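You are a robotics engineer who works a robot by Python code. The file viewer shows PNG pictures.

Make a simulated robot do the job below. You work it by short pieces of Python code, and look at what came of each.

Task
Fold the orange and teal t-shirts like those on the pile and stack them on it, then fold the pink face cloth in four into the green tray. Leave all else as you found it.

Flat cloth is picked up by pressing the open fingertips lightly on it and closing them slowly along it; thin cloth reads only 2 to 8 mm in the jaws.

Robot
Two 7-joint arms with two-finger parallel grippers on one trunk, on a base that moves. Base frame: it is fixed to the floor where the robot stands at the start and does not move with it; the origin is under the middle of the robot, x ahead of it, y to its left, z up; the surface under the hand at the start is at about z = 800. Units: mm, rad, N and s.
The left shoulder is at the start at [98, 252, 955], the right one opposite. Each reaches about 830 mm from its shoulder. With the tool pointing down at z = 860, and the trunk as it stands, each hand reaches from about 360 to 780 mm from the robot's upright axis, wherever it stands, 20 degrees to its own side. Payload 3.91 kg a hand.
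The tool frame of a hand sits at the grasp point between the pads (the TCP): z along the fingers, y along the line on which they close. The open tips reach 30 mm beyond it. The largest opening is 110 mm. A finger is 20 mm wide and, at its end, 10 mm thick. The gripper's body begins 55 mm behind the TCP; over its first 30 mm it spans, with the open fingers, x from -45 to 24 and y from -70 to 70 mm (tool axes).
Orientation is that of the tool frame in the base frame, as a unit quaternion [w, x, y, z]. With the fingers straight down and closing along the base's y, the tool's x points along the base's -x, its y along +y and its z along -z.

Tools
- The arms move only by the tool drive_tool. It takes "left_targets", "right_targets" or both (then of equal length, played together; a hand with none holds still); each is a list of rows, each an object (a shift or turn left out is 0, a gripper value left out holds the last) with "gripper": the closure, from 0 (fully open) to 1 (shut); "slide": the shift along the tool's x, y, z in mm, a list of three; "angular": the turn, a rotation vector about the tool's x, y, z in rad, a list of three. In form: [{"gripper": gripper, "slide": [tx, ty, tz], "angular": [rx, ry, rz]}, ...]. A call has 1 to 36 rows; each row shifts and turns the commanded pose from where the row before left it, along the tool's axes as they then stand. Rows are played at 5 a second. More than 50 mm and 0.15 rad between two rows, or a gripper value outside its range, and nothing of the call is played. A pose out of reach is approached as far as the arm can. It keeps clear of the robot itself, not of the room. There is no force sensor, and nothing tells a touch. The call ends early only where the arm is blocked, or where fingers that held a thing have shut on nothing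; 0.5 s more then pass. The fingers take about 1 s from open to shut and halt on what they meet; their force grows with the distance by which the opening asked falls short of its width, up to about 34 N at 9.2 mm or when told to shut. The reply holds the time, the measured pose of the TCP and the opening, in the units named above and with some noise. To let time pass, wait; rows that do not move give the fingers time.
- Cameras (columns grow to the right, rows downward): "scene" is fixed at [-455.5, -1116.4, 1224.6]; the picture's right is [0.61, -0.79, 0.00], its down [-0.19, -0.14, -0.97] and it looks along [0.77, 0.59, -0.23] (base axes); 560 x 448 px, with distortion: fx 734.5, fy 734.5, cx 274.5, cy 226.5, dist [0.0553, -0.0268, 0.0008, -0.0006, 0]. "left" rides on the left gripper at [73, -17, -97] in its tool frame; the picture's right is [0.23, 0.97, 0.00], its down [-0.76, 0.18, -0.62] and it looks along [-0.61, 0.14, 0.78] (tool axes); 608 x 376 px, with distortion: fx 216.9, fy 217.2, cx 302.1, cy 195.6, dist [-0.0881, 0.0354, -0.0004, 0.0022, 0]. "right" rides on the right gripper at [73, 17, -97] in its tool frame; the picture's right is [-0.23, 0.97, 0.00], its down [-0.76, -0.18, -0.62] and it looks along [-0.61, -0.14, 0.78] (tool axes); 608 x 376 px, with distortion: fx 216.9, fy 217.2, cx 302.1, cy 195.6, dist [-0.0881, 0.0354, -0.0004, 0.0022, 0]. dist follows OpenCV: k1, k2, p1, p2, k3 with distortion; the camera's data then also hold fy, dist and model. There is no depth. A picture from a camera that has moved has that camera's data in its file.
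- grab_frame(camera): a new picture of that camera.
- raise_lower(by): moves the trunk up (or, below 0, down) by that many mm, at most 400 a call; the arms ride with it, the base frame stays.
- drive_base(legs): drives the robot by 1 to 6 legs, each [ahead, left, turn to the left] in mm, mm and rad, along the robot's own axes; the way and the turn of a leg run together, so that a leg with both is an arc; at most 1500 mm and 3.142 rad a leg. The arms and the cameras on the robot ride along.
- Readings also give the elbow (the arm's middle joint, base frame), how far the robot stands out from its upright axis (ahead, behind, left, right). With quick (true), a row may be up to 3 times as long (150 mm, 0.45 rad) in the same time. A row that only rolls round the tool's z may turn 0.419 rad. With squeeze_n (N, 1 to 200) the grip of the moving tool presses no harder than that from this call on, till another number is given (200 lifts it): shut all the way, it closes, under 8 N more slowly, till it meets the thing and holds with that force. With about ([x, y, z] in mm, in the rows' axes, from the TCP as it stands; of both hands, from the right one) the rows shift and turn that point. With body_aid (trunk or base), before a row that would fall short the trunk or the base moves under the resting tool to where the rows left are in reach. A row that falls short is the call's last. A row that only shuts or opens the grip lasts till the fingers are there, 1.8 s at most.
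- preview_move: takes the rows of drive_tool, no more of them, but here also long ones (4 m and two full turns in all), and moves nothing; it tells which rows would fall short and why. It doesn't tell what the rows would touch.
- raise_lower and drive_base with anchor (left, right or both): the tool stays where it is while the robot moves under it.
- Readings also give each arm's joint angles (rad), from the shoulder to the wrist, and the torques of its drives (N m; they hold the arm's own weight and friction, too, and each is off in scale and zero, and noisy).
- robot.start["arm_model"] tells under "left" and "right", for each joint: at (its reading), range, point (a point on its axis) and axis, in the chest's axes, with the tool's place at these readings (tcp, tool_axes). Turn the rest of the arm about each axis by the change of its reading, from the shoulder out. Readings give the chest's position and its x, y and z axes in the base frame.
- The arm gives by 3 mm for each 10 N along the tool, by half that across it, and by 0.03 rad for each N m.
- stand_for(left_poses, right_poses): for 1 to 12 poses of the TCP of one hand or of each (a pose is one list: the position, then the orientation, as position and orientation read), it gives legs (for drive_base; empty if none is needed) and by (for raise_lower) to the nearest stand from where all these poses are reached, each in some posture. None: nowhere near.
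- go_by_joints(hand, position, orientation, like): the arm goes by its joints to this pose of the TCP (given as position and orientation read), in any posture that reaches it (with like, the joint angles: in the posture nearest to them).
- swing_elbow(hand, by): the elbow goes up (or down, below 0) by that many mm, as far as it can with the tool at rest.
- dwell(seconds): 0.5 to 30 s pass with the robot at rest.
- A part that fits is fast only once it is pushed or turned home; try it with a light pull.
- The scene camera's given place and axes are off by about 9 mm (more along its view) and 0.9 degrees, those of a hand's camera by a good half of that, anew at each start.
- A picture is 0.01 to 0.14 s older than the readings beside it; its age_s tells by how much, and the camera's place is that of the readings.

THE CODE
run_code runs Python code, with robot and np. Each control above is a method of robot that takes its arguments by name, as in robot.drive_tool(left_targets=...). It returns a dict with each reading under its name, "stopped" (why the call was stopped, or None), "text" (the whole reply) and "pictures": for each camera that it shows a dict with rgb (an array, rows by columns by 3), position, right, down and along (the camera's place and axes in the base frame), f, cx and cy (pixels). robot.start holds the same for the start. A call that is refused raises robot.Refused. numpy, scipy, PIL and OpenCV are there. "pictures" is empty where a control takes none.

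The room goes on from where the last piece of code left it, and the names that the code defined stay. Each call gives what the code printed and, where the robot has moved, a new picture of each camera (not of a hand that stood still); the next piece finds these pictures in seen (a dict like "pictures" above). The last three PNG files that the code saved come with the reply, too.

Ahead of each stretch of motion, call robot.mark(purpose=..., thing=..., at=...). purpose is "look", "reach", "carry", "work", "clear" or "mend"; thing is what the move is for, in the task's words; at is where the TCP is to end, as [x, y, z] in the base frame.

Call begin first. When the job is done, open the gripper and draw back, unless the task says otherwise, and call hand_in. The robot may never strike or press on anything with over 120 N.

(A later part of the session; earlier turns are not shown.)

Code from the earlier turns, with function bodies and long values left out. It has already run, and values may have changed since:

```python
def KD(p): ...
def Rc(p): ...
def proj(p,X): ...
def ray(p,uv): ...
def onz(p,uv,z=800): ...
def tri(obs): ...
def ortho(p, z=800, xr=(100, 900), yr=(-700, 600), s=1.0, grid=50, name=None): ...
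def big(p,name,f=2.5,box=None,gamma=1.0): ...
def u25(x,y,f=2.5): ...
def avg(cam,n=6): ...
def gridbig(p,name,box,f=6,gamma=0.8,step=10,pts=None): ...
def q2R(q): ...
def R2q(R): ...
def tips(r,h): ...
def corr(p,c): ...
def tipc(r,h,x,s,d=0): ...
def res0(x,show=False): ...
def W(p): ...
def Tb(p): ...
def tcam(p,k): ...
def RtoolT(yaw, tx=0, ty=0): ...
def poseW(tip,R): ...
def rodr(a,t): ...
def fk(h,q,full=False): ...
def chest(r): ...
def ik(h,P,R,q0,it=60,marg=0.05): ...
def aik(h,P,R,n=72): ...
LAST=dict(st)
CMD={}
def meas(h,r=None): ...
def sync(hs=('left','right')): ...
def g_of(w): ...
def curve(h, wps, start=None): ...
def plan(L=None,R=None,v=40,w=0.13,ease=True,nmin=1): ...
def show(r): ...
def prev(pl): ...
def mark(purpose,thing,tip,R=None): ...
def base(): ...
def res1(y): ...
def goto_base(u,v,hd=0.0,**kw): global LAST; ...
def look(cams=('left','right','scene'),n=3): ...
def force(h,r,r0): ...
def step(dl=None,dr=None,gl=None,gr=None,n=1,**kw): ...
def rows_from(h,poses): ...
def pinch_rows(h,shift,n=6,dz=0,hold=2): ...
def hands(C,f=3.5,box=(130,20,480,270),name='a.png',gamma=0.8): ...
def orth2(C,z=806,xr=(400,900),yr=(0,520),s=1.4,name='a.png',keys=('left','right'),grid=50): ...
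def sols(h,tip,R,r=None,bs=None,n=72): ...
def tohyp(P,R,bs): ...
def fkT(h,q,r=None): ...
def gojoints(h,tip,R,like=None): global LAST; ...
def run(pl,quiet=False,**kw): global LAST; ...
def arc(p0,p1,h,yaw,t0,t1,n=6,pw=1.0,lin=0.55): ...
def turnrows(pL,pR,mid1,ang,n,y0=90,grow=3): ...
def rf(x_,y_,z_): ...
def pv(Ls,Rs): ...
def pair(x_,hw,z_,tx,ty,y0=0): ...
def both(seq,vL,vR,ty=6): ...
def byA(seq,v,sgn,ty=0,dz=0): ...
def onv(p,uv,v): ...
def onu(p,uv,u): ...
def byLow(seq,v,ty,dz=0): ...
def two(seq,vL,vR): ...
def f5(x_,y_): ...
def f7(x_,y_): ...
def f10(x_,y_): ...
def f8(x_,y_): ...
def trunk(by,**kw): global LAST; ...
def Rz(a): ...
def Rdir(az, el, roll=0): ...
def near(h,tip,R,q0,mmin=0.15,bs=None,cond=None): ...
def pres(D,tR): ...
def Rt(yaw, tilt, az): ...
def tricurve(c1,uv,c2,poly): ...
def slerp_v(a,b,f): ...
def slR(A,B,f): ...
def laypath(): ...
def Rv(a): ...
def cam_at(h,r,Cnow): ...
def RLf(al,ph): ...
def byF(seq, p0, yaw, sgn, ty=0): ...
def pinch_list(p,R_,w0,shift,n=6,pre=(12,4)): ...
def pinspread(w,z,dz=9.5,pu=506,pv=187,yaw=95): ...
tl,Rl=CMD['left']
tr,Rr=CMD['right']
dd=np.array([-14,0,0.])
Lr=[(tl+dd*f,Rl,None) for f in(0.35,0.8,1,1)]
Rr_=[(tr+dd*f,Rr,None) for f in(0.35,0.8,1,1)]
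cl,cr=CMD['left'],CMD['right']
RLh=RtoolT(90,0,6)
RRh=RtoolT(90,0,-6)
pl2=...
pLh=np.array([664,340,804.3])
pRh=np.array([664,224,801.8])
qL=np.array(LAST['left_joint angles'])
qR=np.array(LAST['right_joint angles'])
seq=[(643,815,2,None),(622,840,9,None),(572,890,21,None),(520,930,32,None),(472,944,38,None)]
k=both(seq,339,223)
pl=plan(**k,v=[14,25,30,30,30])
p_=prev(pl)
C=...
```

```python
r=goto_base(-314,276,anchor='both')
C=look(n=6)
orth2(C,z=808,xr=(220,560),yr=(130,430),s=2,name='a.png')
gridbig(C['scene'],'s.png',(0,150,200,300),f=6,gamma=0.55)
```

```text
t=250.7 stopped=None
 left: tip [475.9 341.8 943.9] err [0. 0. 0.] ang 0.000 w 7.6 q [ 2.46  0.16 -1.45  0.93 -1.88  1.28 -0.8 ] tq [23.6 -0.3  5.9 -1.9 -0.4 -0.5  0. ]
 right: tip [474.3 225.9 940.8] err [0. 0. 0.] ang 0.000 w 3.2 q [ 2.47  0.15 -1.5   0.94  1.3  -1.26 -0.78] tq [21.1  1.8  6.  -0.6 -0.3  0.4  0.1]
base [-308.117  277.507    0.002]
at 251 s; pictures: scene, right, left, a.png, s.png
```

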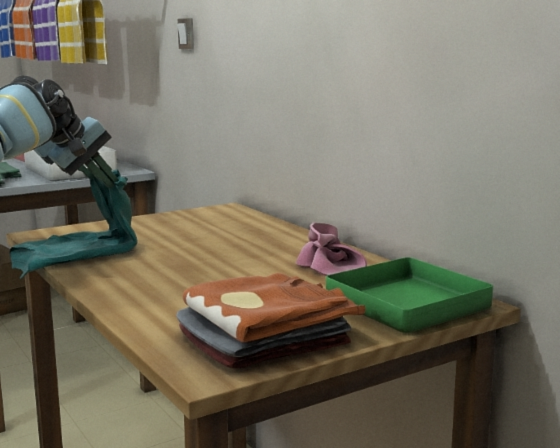

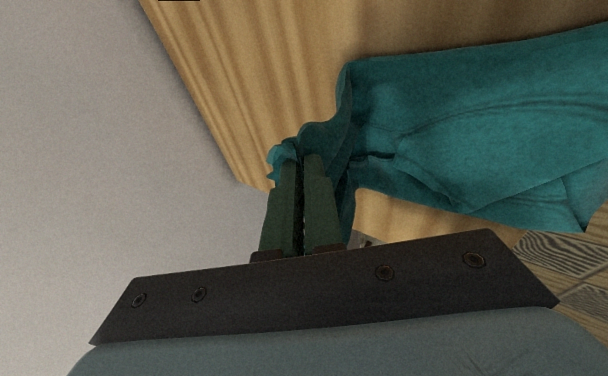

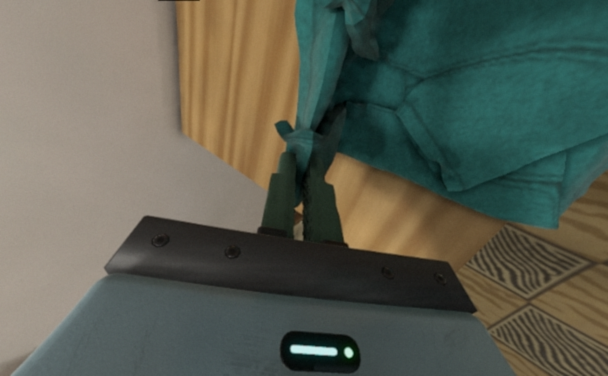

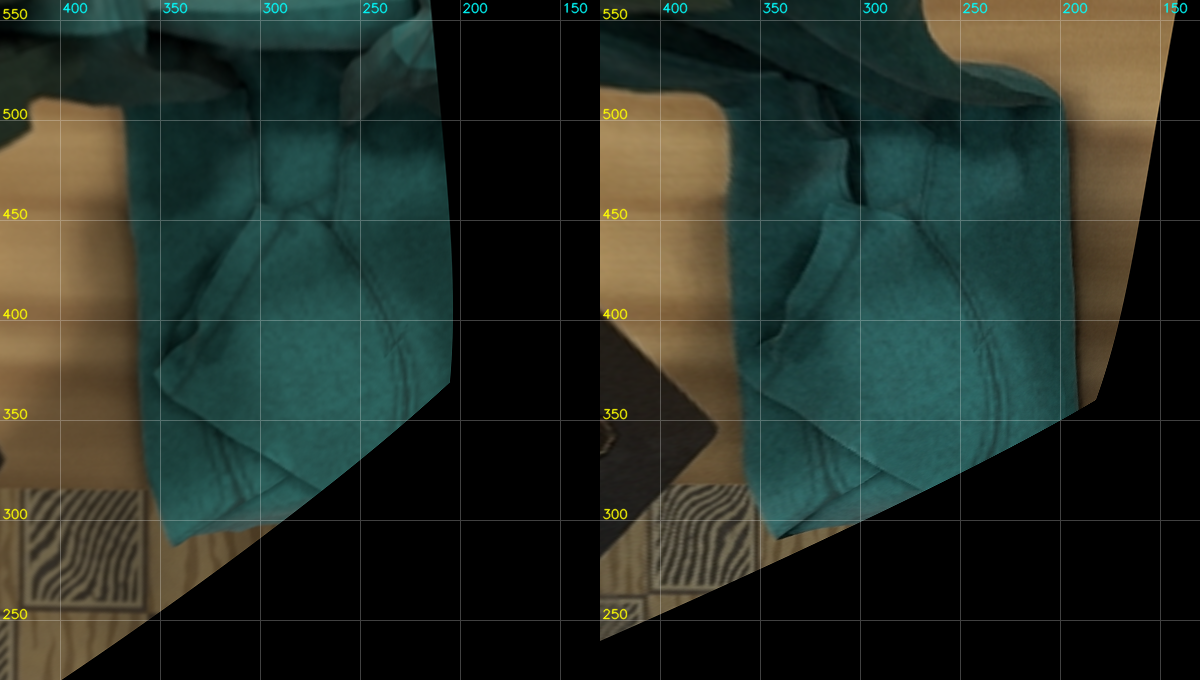

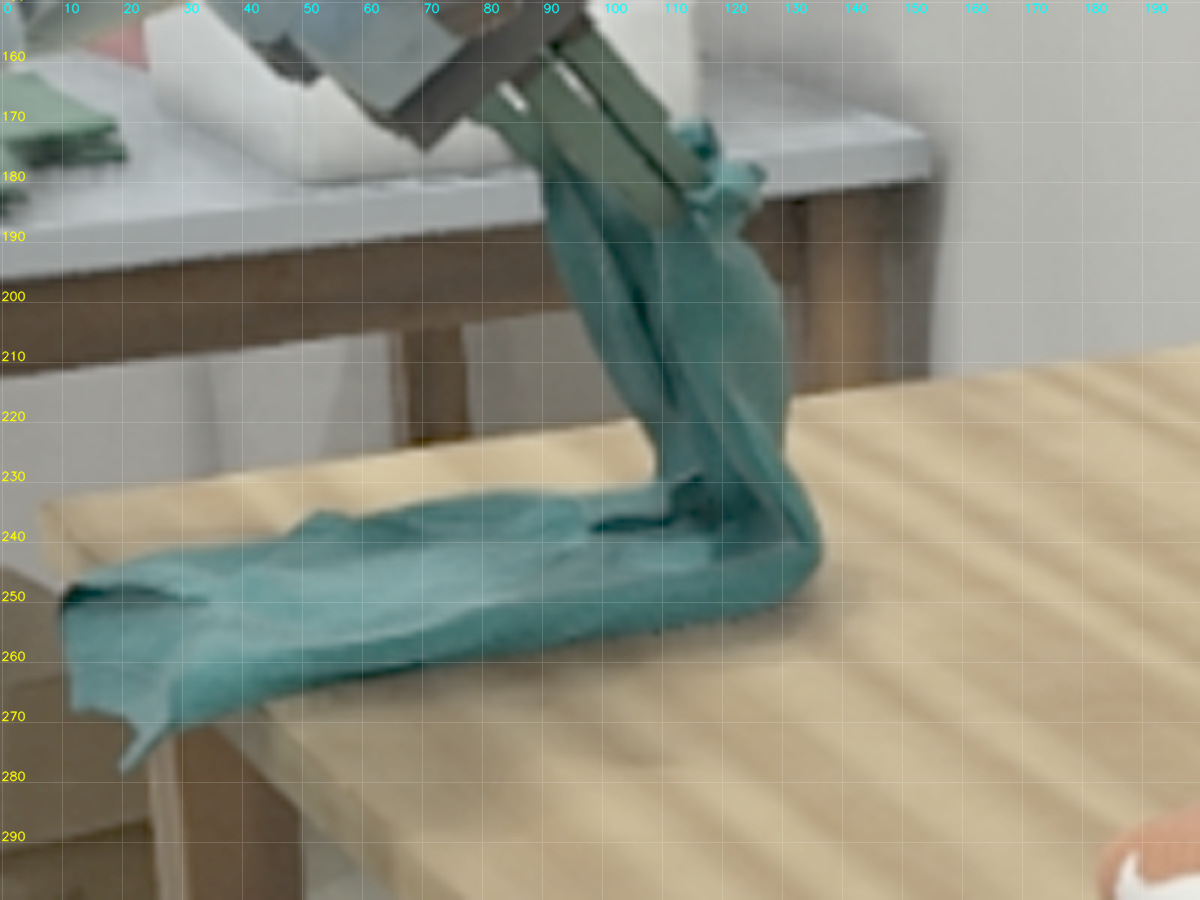

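```python
seq=[(440,938,43,None),(400,918,50,None),(365,885,56,None),(341,852,61,None),(329,830,64,None)]
k=both(seq,334,218,ty=8);pl=plan(**k,v=[28,28,26,22,16]);print(len(pl['left']))
p_=prev(pl)
if 'every row' in p_['text']:
    r=run(pl)
    C=look(n=6);hands(C,f=2.2,box=(120,0,480,270),name='h.png',gamma=0.6)
    gridbig(C['scene'],'s.png',(0,190,160,300),f=7,gamma=0.55)
```

```text
10
preview: every row is in reach
t=253.8 stopped=None
 left: tip [328.1 333.6 832.1] err [-0.9 -0.4  0.6] ang 0.004 w 7.2 q [ 2.23  0.52 -1.66  2.05 -2.74  1.35  0.06] tq [18.2  0.1  8.  -1.4 -0.8  0.1  0. ]
 right: tip [327.8 217.7 828.9] err [-1.2 -0.3  0.4] ang 0.002 w 3.2 q [ 2.27  0.53 -1.71  2.06  0.4  -1.35  0.1 ] tq [16.3  0.3  7.8 -0.1 -0.6 -0.1  0.1]
at 254 s; pictures: scene, right, left, h.png, s.png
```

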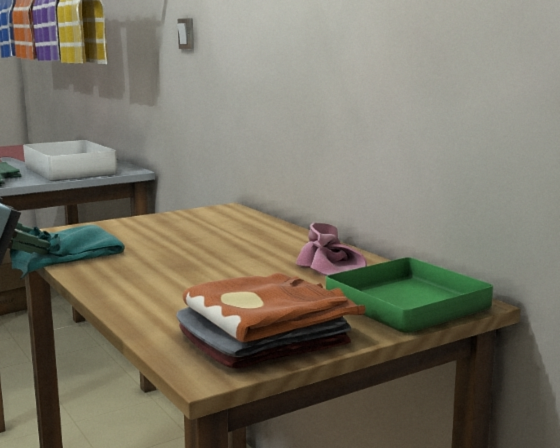

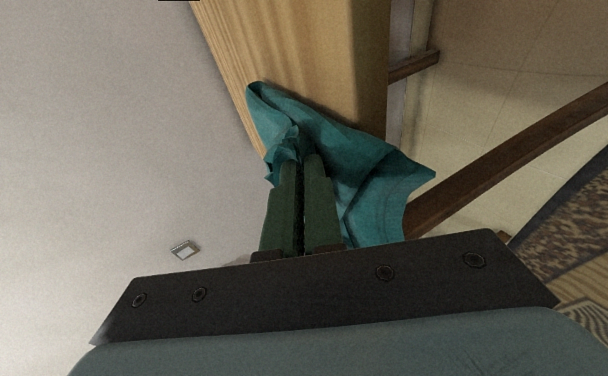

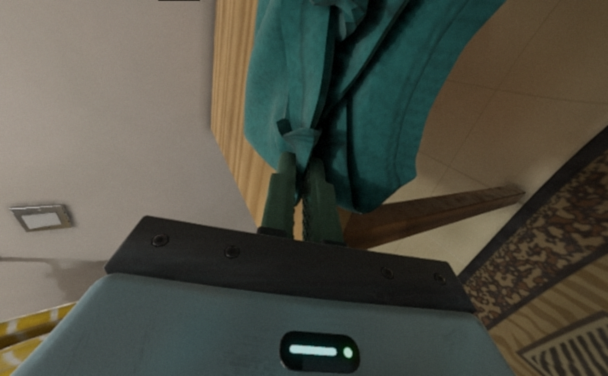

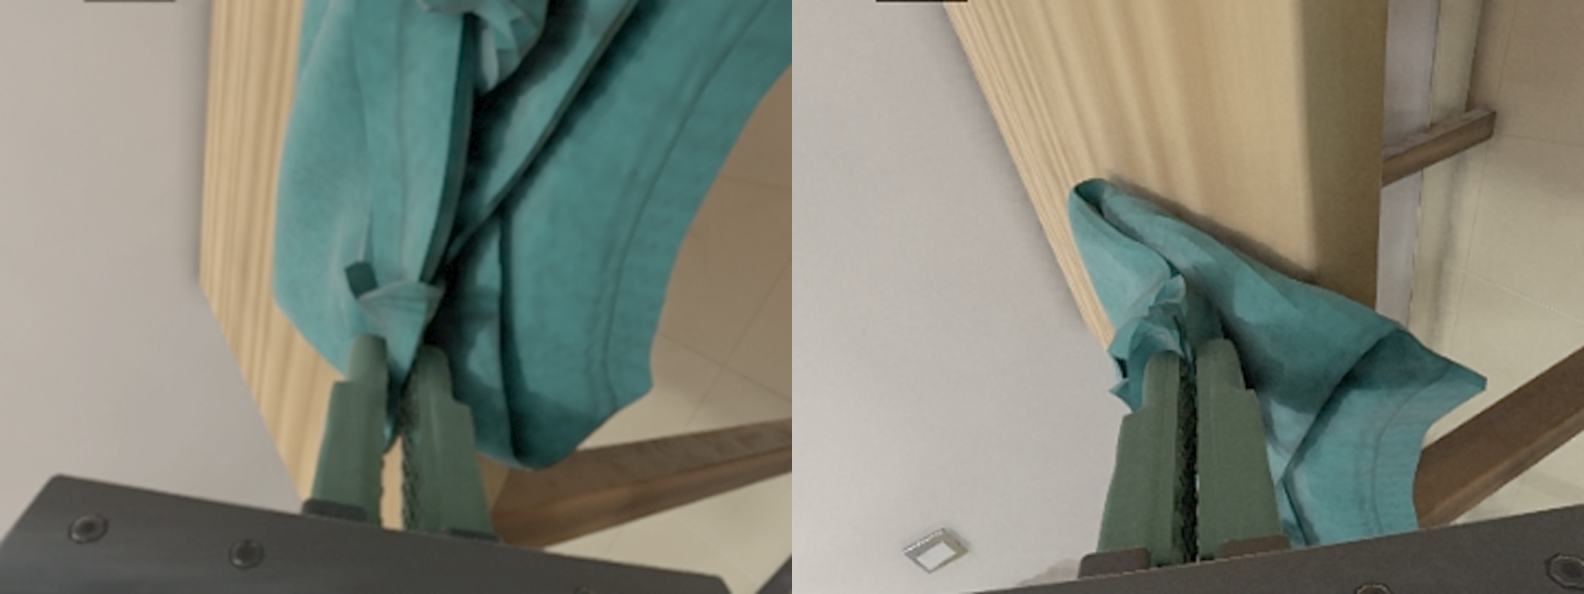

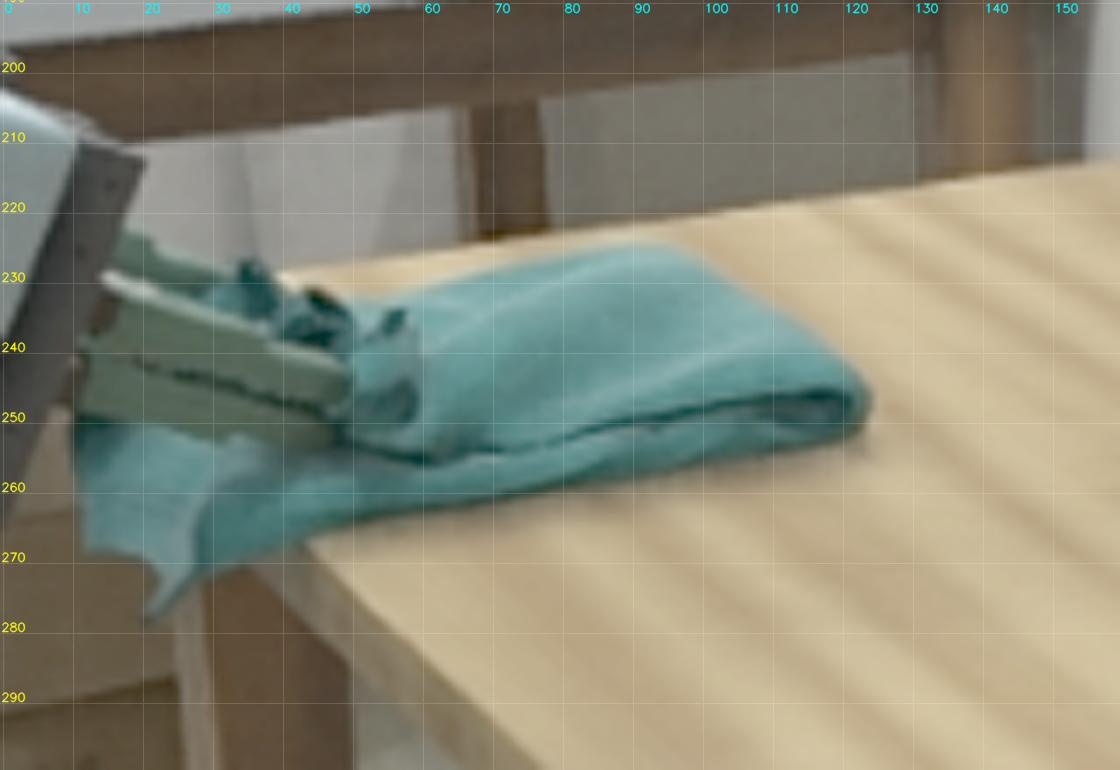

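```python
S,Rr_,Lf=C['scene'],C['right'],C['left']
print('fold',tri([(Rr_,(247,86)),(S,(123,247))]),'collar',tri([(Rr_,(436,172)),(S,(20.5,278))]),'shoulder',tri([(Rr_,(396,149)),(S,(27,271))]))
print('left shoulder',tri([(Lf,(366,212)),(S,(9,248))]),'left collar',tri([(Lf,(416,177)),(S,(11,268))]))
def low_of(h):
    t,R_=CMD[h];w=LAST[h+'_gripper_width'];return t+w/2*R_[:,1]
print(low_of('left'),low_of('right'))
def lowpose(A,w,tx,ty):
    R_=RtoolT(90,tx,ty);return (np.array(A,float)-w/2*R_[:,1],R_,g_of(w))
pl={h:[lowpose(low_of(h),w,64,ty) for w in(16,34,52,60)] for h,ty in(('left',8),('right',-8))}
p_=prev(pl)
if 'every row' in p_['text']:
    mark('clear','teal t-shirt',pl['right'][-1][0],pl['right'][-1][1])
    r=run(pl)
    C=look(n=6);hands(C,f=2.2,box=(120,0,480,270),name='h.png',gamma=0.6)
    gridbig(C['scene'],'s.png',(0,190,160,300),f=7,gamma=0.55)
```

```text
fold (array([476.136, 197.158, 815.179]), [0.4, 0.4]) collar (array([271.326, 210.924, 779.779]), [2.9, 2.9]) shoulder (array([281.979, 194.772, 796.542]), [2.0, 2.0])
left shoulder (array([282.895, 342.683, 806.097]), [2.8, 2.8]) left collar (array([279.842, 317.368, 771.726]), [0.4, 0.4])
[327.422 334.    828.264] [328.299 218.    827.062]
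preview: every row is in reach
t=255.3 stopped=None
 left: tip [340.  333.3 855.5] err [-0.6 -0.7  0.3] ang 0.004 w 60.1 q [ 2.28  0.51 -1.65  2.01 -2.68  1.33  0.03] tq [18.3 -0.7  8.1 -1.6 -1.   0.   0.1]
 right: tip [340.9 218.3 854.7] err [-0.6  0.3  0.7] ang 0.002 w 60.1 q [ 2.31  0.52 -1.69  2.02  0.47 -1.32  0.06] tq [16.5  1.1  8.1 -0.  -0.7 -0.1  0.2]
at 255 s; pictures: scene, right, left, h.png, s.png
```

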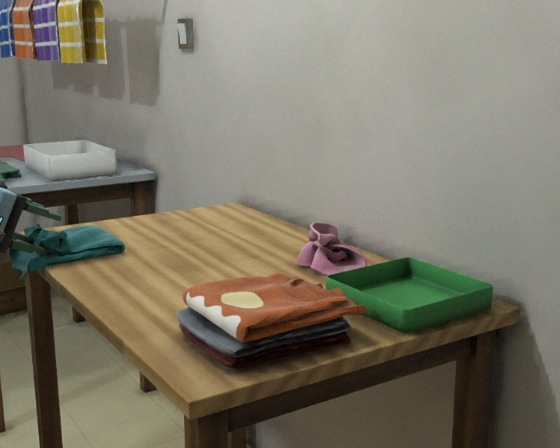

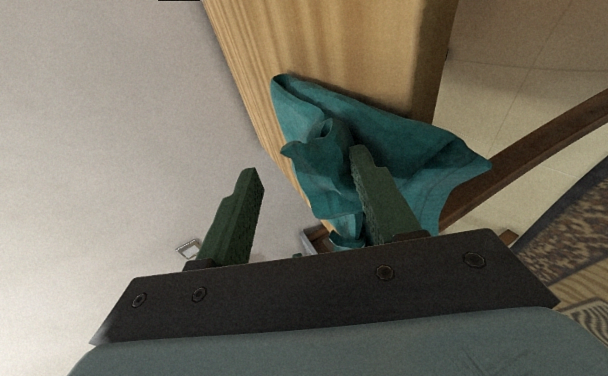

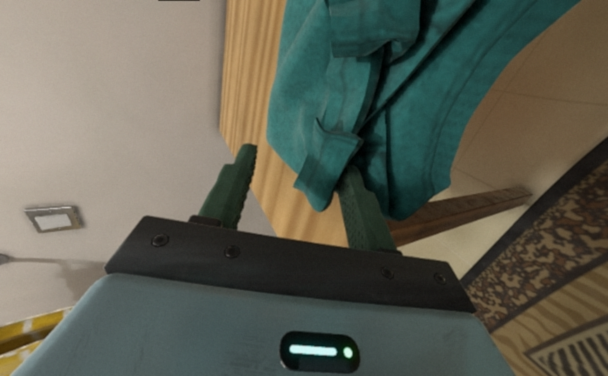

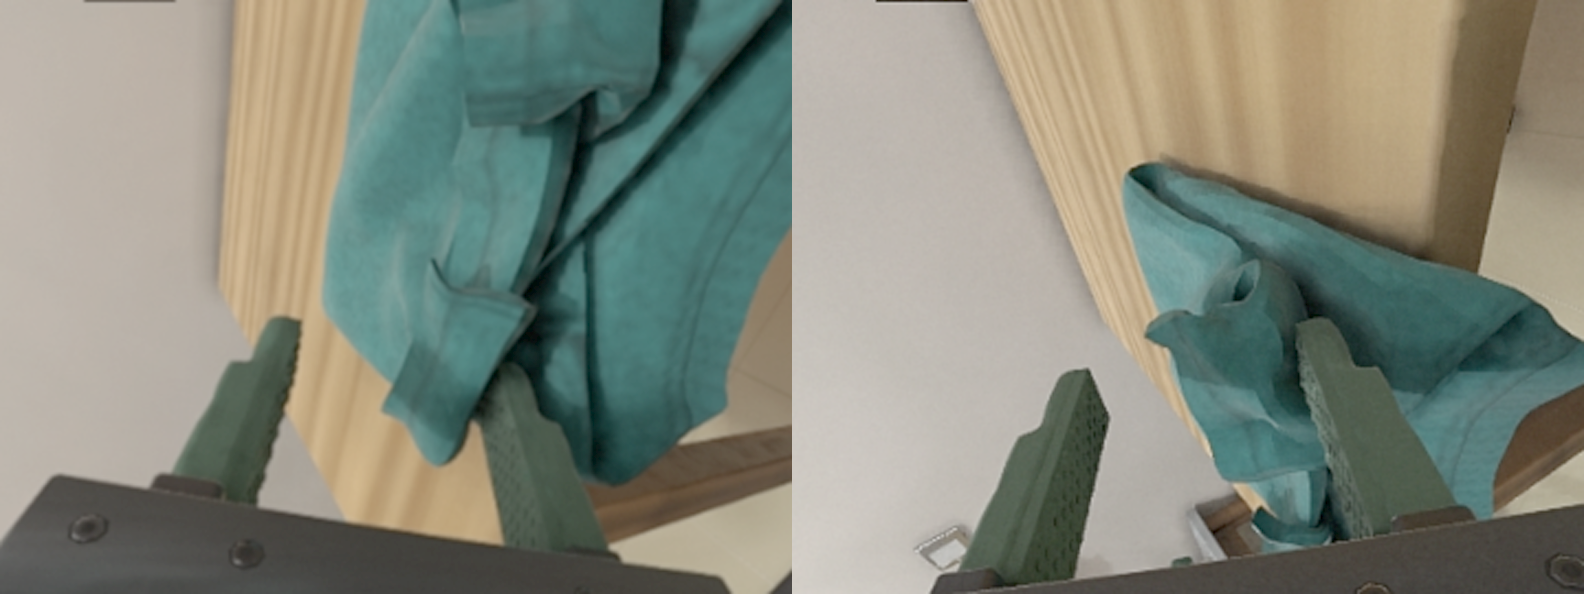

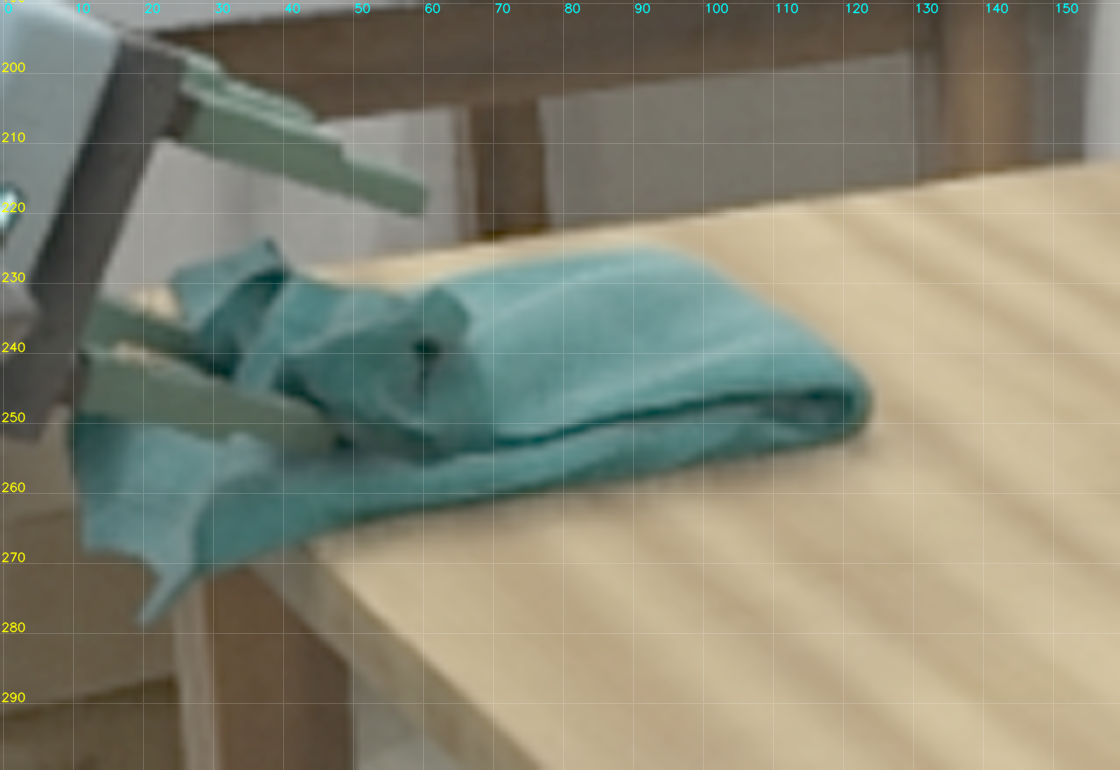

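```python
S,Rr_,Lf=C['scene'],C['right'],C['left']
gridbig(Rr_,'r.png',(255,60,400,260),f=5,gamma=0.55);gridbig(Lf,'l.png',(255,0,400,230),f=5,gamma=0.55)
print('R far tip',tri([(Rr_,(281,151)),(S,(62,231))]))
print('R curl side',tri([(Rr_,(327,125)),(S,(60,240))]))
print('R flap corner',tri([(Rr_,(316,217)),(S,(42,239)),(Lf,(333,56))]))
print('L top',tri([(Lf,(295,187)),(S,(38,224))]),tri([(Lf,(317,119)),(Rr_,(330,234))]))
print('L corner',tri([(Lf,(321,211)),(S,(24,229))]))
for uv in((70,228),(90,224),(80,237),(100,240),(80,250)): print(uv,[onv(S,uv,v).round(0) for v in(220,330)])
```

```text
R far tip (array([359.336, 211.039, 860.412]), [1.9, 1.9])
R curl side (array([347.261, 199.39 , 838.179]), [10.4, 10.4])
R flap corner (array([336.093, 264.102, 848.255]), [6.3, 10.7, 4.8])
L top (array([351.062, 358.479, 846.159]), [0.2, 0.2]) (array([341.163, 301.748, 846.654]), [2.4, 2.4])
L corner (array([322.202, 362.041, 838.159]), [0.7, 0.7])
(70, 228) [array([378., 220., 864.]), array([410., 330., 836.])]
(90, 224) [array([418., 220., 866.]), array([453., 330., 838.])]
(80, 237) [array([396., 220., 843.]), array([430., 330., 813.])]
(100, 240) [array([437., 220., 830.]), array([473., 330., 799.])]
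(80, 250) [array([395., 220., 816.]), array([428., 330., 784.])]
at 255 s; pictures: r.png, l.png
```

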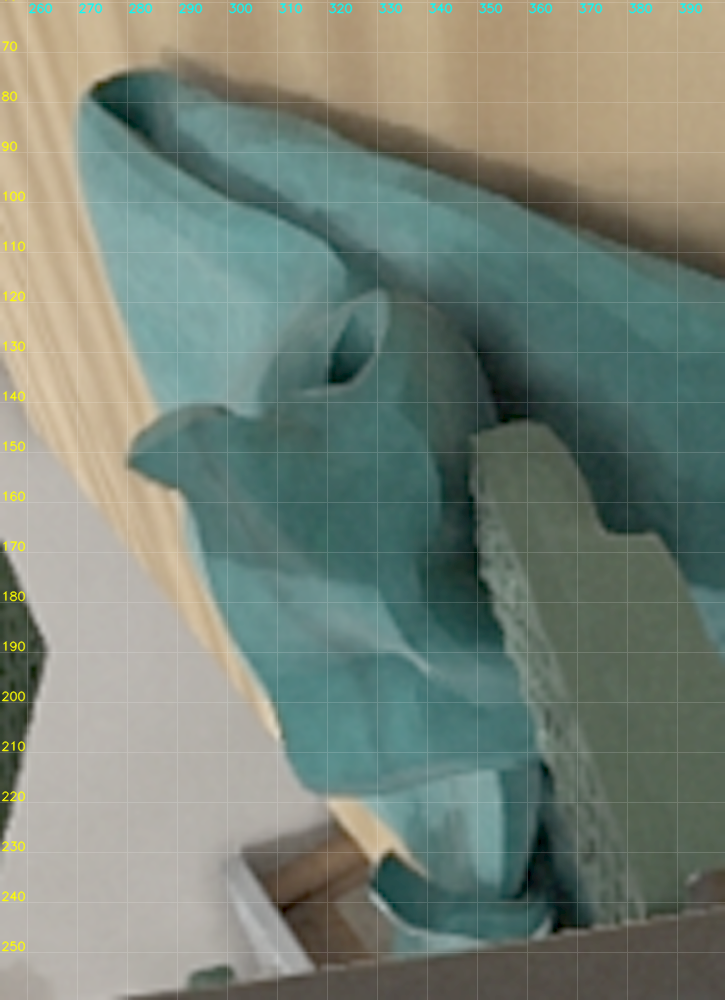

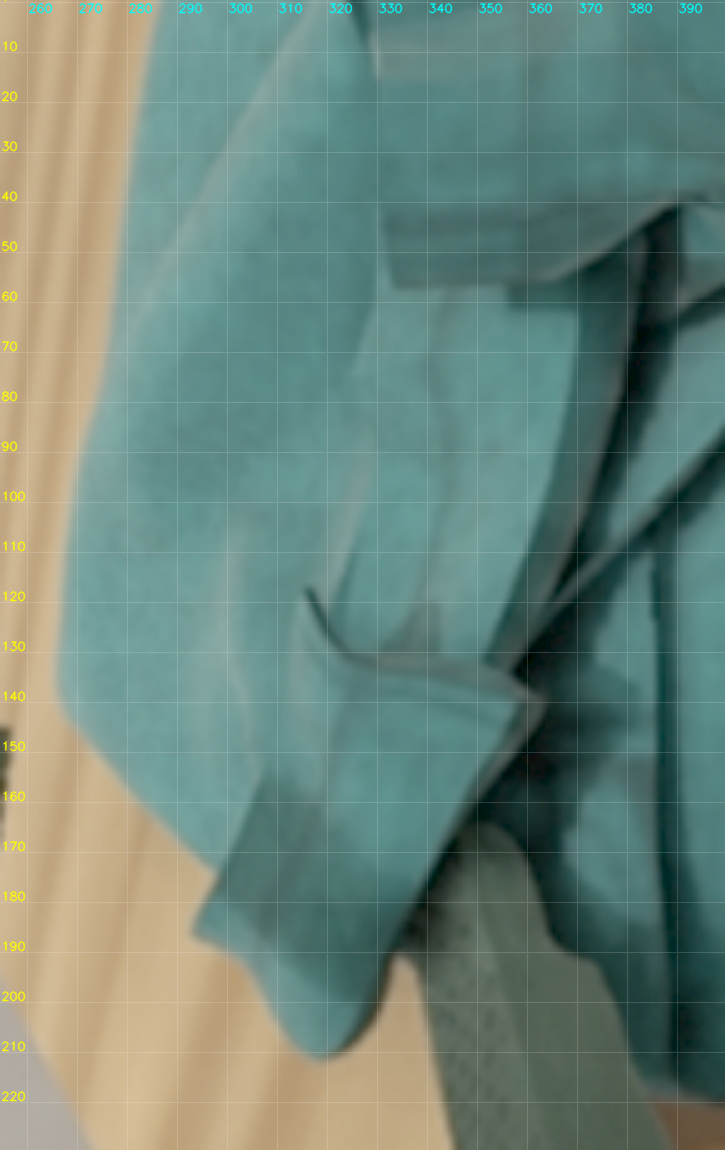

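```python
AL,AR=low_of('left'),low_of('right')
def seqH(h,A,ty,v,ub,zb):
    o=[lowpose(A+[-18,0,3],60,64,ty),lowpose(A+[-24,0,22],42,56,ty)]
    o+=[((335,v,892),RtoolT(90,38,ty),g_of(14)),((ub-8,v,888),RtoolT(90,22,ty),1.0),((ub,v,858),RtoolT(90,15,ty),1.0),((ub,v,zb),RtoolT(90,14,ty),1.0)]
    return o
pl=plan(L=seqH('left',AL,7,334,382,836),R=seqH('right',AR,-7,220,392,834),v=[14,25,35,35,30,18]);print(len(pl['left']))
p_=prev(pl)
if 'every row' in p_['text']:
    mark('work','hem of the teal t-shirt',(305,220,827),RtoolT(90,14,-7))
    r=run(pl)
    C=look(n=6);hands(C,f=2.2,box=(160,0,520,270),name='h.png',gamma=0.6)
    gridbig(C['scene'],'s.png',(0,190,160,300),f=7,gamma=0.55)
```

```text
11
preview: every row is in reach
t=258.0 stopped=None
 left: tip [381.5 333.8 836.3] err [-0.5 -0.2  0.3] ang 0.002 w 0.0 q [ 2.32  0.23 -1.43  1.11 -1.67  1.5  -0.71] tq [23.2  0.2  6.7 -1.2 -0.2 -0.2  0.1]
 right: tip [391.1 220.1 834.6] err [-0.9  0.1  0.6] ang 0.005 w 0.0 q [ 2.34  0.22 -1.47  1.07  1.5  -1.47 -0.73] tq [20.4  1.5  6.4  0.  -0.1  0.3  0.2]
at 258 s; pictures: scene, right, left, h.png, s.png
```

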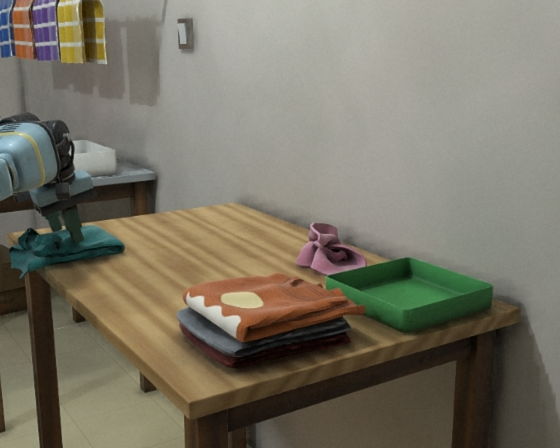

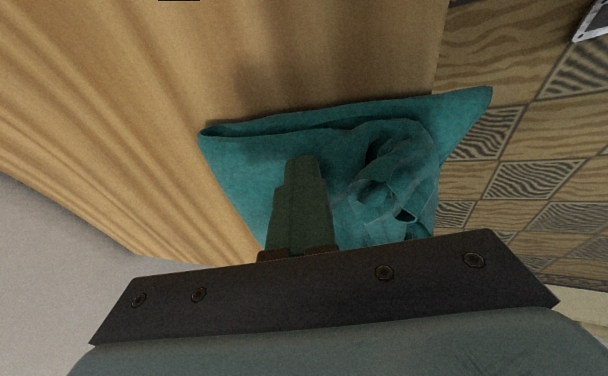

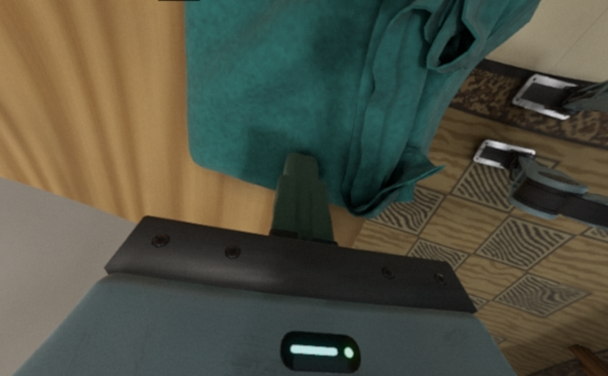

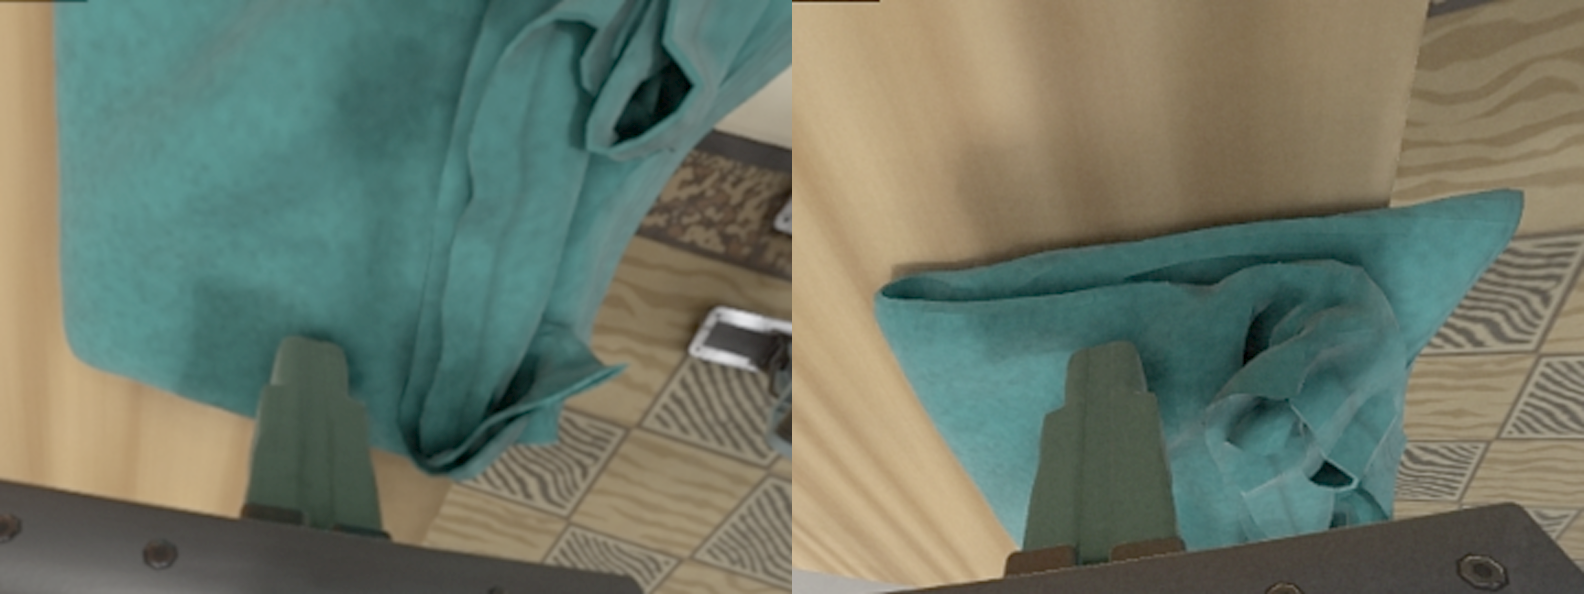

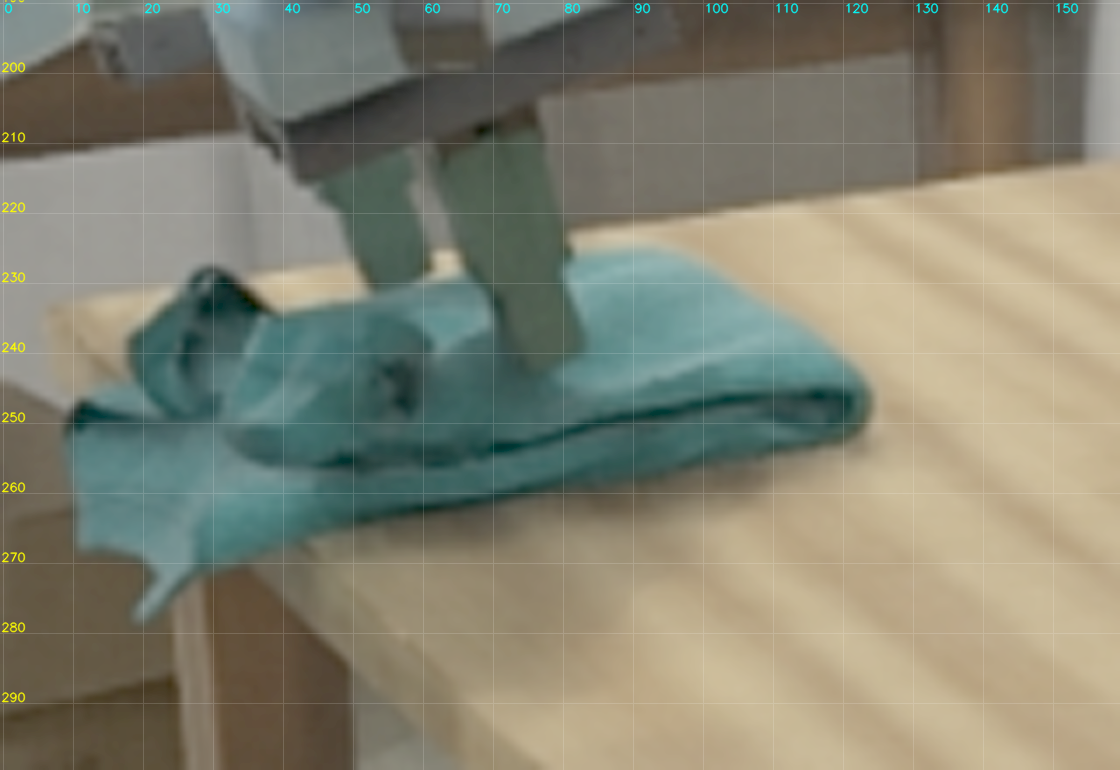

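```python
Lw=[((372,342,830),RtoolT(90,13,7),None),((355,345,827),RtoolT(90,12,7),None),((335,343,826),RtoolT(90,12,7),None),((318,340,825),RtoolT(90,13,7),None)]
Rw=[((380,218,828),RtoolT(90,13,-7),None),((360,216,825),RtoolT(90,12,-7),None),((338,216,824),RtoolT(90,12,-7),None),((318,217,823),RtoolT(90,13,-7),None)]
pl=plan(L=Lw,R=Rw,v=13);print(len(pl['left']))
p_=prev(pl)
if 'every row' in p_['text']:
    r=run(pl)
    C=look(n=6);hands(C,f=2.2,box=(100,0,460,270),name='h.png',gamma=0.6)
    gridbig(C['scene'],'s.png',(0,190,160,300),f=7,gamma=0.55)
```

```text
7
preview: every row is in reach
t=259.9 stopped=None
 left: tip [317.  339.9 824.8] err [-1.  -0.1 -0.2] ang 0.003 w 0.0 q [ 2.31  0.38 -1.45  1.48 -1.66  1.52 -0.49] tq [21.1  0.1  8.2 -2.  -0.1 -0.2 -0. ]
 right: tip [317.6 216.7 823.6] err [-0.4 -0.3  0.6] ang 0.005 w 0.0 q [ 2.33  0.38 -1.48  1.48  1.51 -1.49 -0.47] tq [19.4  0.2  8.  -0.5  0.1  0.   0.1]
at 260 s; pictures: scene, right, left, h.png, s.png
```

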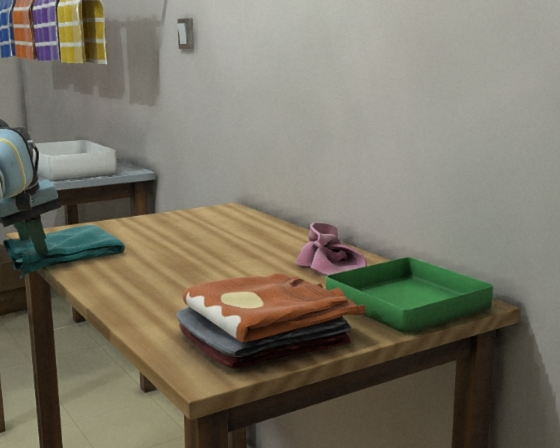

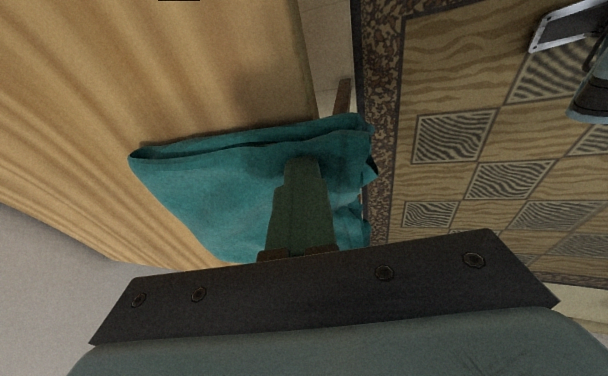

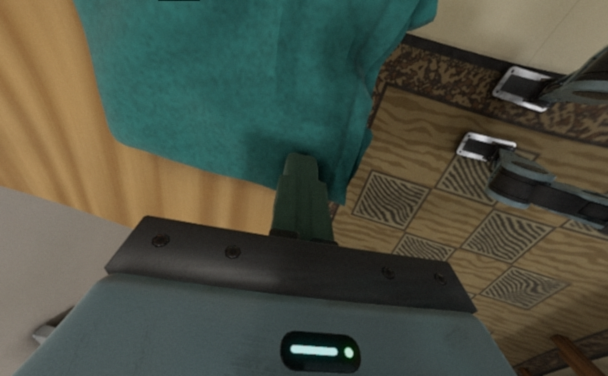

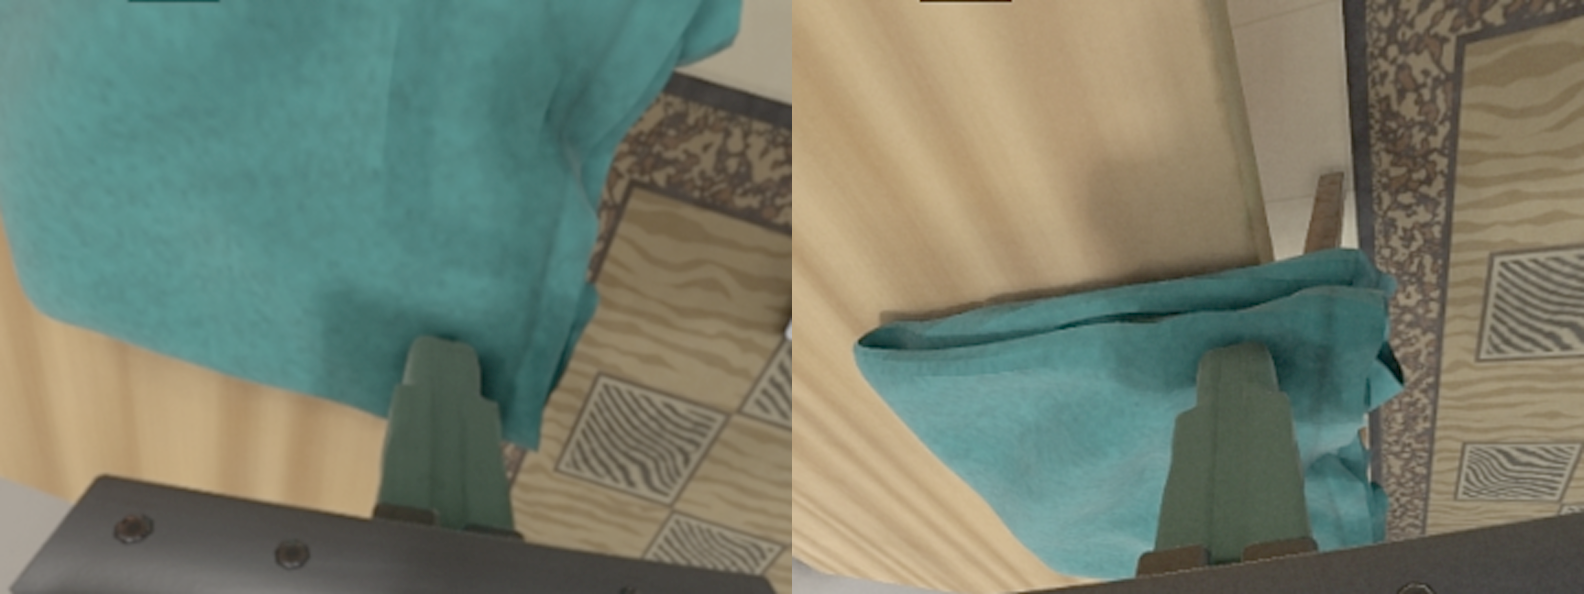

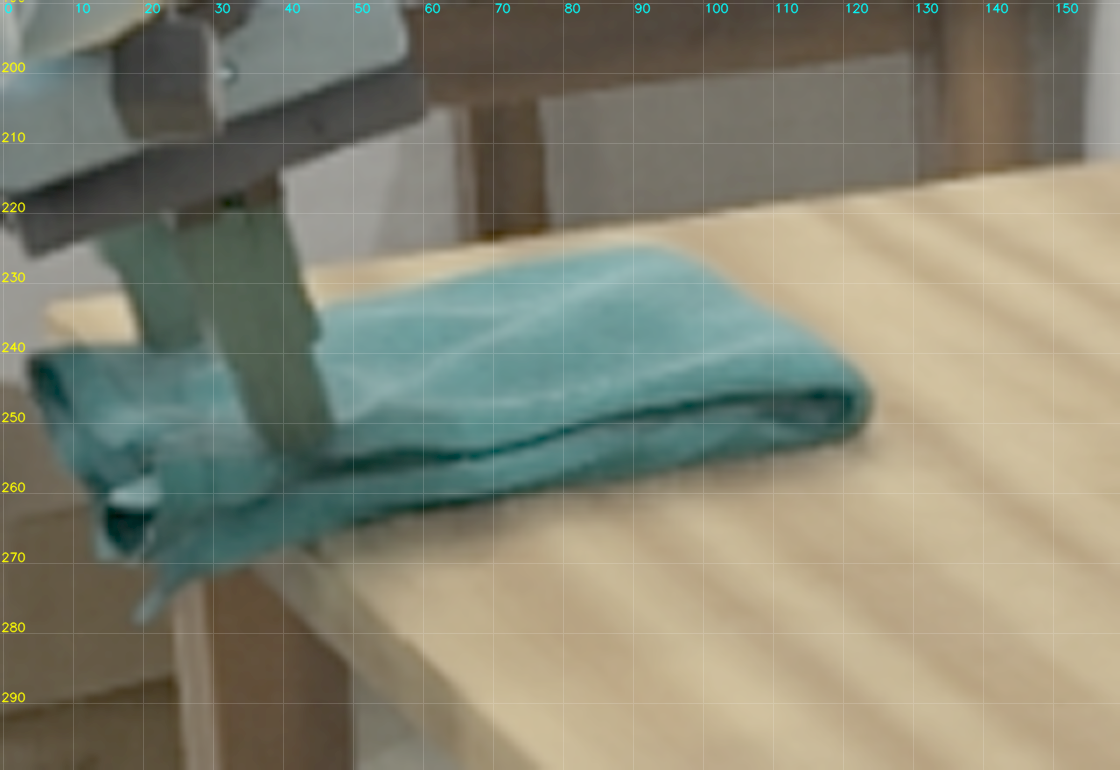

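```python
seq=[(304,842,8,26),(266,838,42,46),(246,800,78,60),(252,762,96,66),(280,752,96,67),(297,751,96,67)]
pl=plan(L=byLow(seq,330,10,1.0),R=byLow(seq,218,-10,-1.0),v=[25,35,35,30,22,14]);print(len(pl['left']))
p_=prev(pl)
if 'every row' in p_['text']:
    mark('reach','folded teal t-shirt',pl['right'][-1][0],pl['right'][-1][1])
    r=run(pl)
    C=look(n=6);hands(C,f=2.2,box=(120,0,480,270),name='h.png',gamma=0.6)
    gridbig(C['scene'],'s.png',(0,190,160,320),f=6,gamma=0.55)
```

```text
11
preview: every row is in reach
t=265.4 stopped=None
 left: tip [314.8 329.2 797. ] err [-0.9 -0.8  0.8] ang 0.006 w 95.8 q [ 2.44  0.44 -2.04  2.09 -2.85  1.28  0.41] tq [17.7 -0.6  7.4 -2.  -0.7  0.5  0. ]
 right: tip [315.4 217.8 794.6] err [-0.4 -0.2  0.4] ang 0.005 w 95.8 q [ 2.21  0.54 -1.8   2.1   0.22 -1.33  0.2 ] tq [15.8  0.7  7.4  0.6 -0.7 -0.2  0.1]
at 265 s; pictures: scene, right, left, h.png, s.png
```

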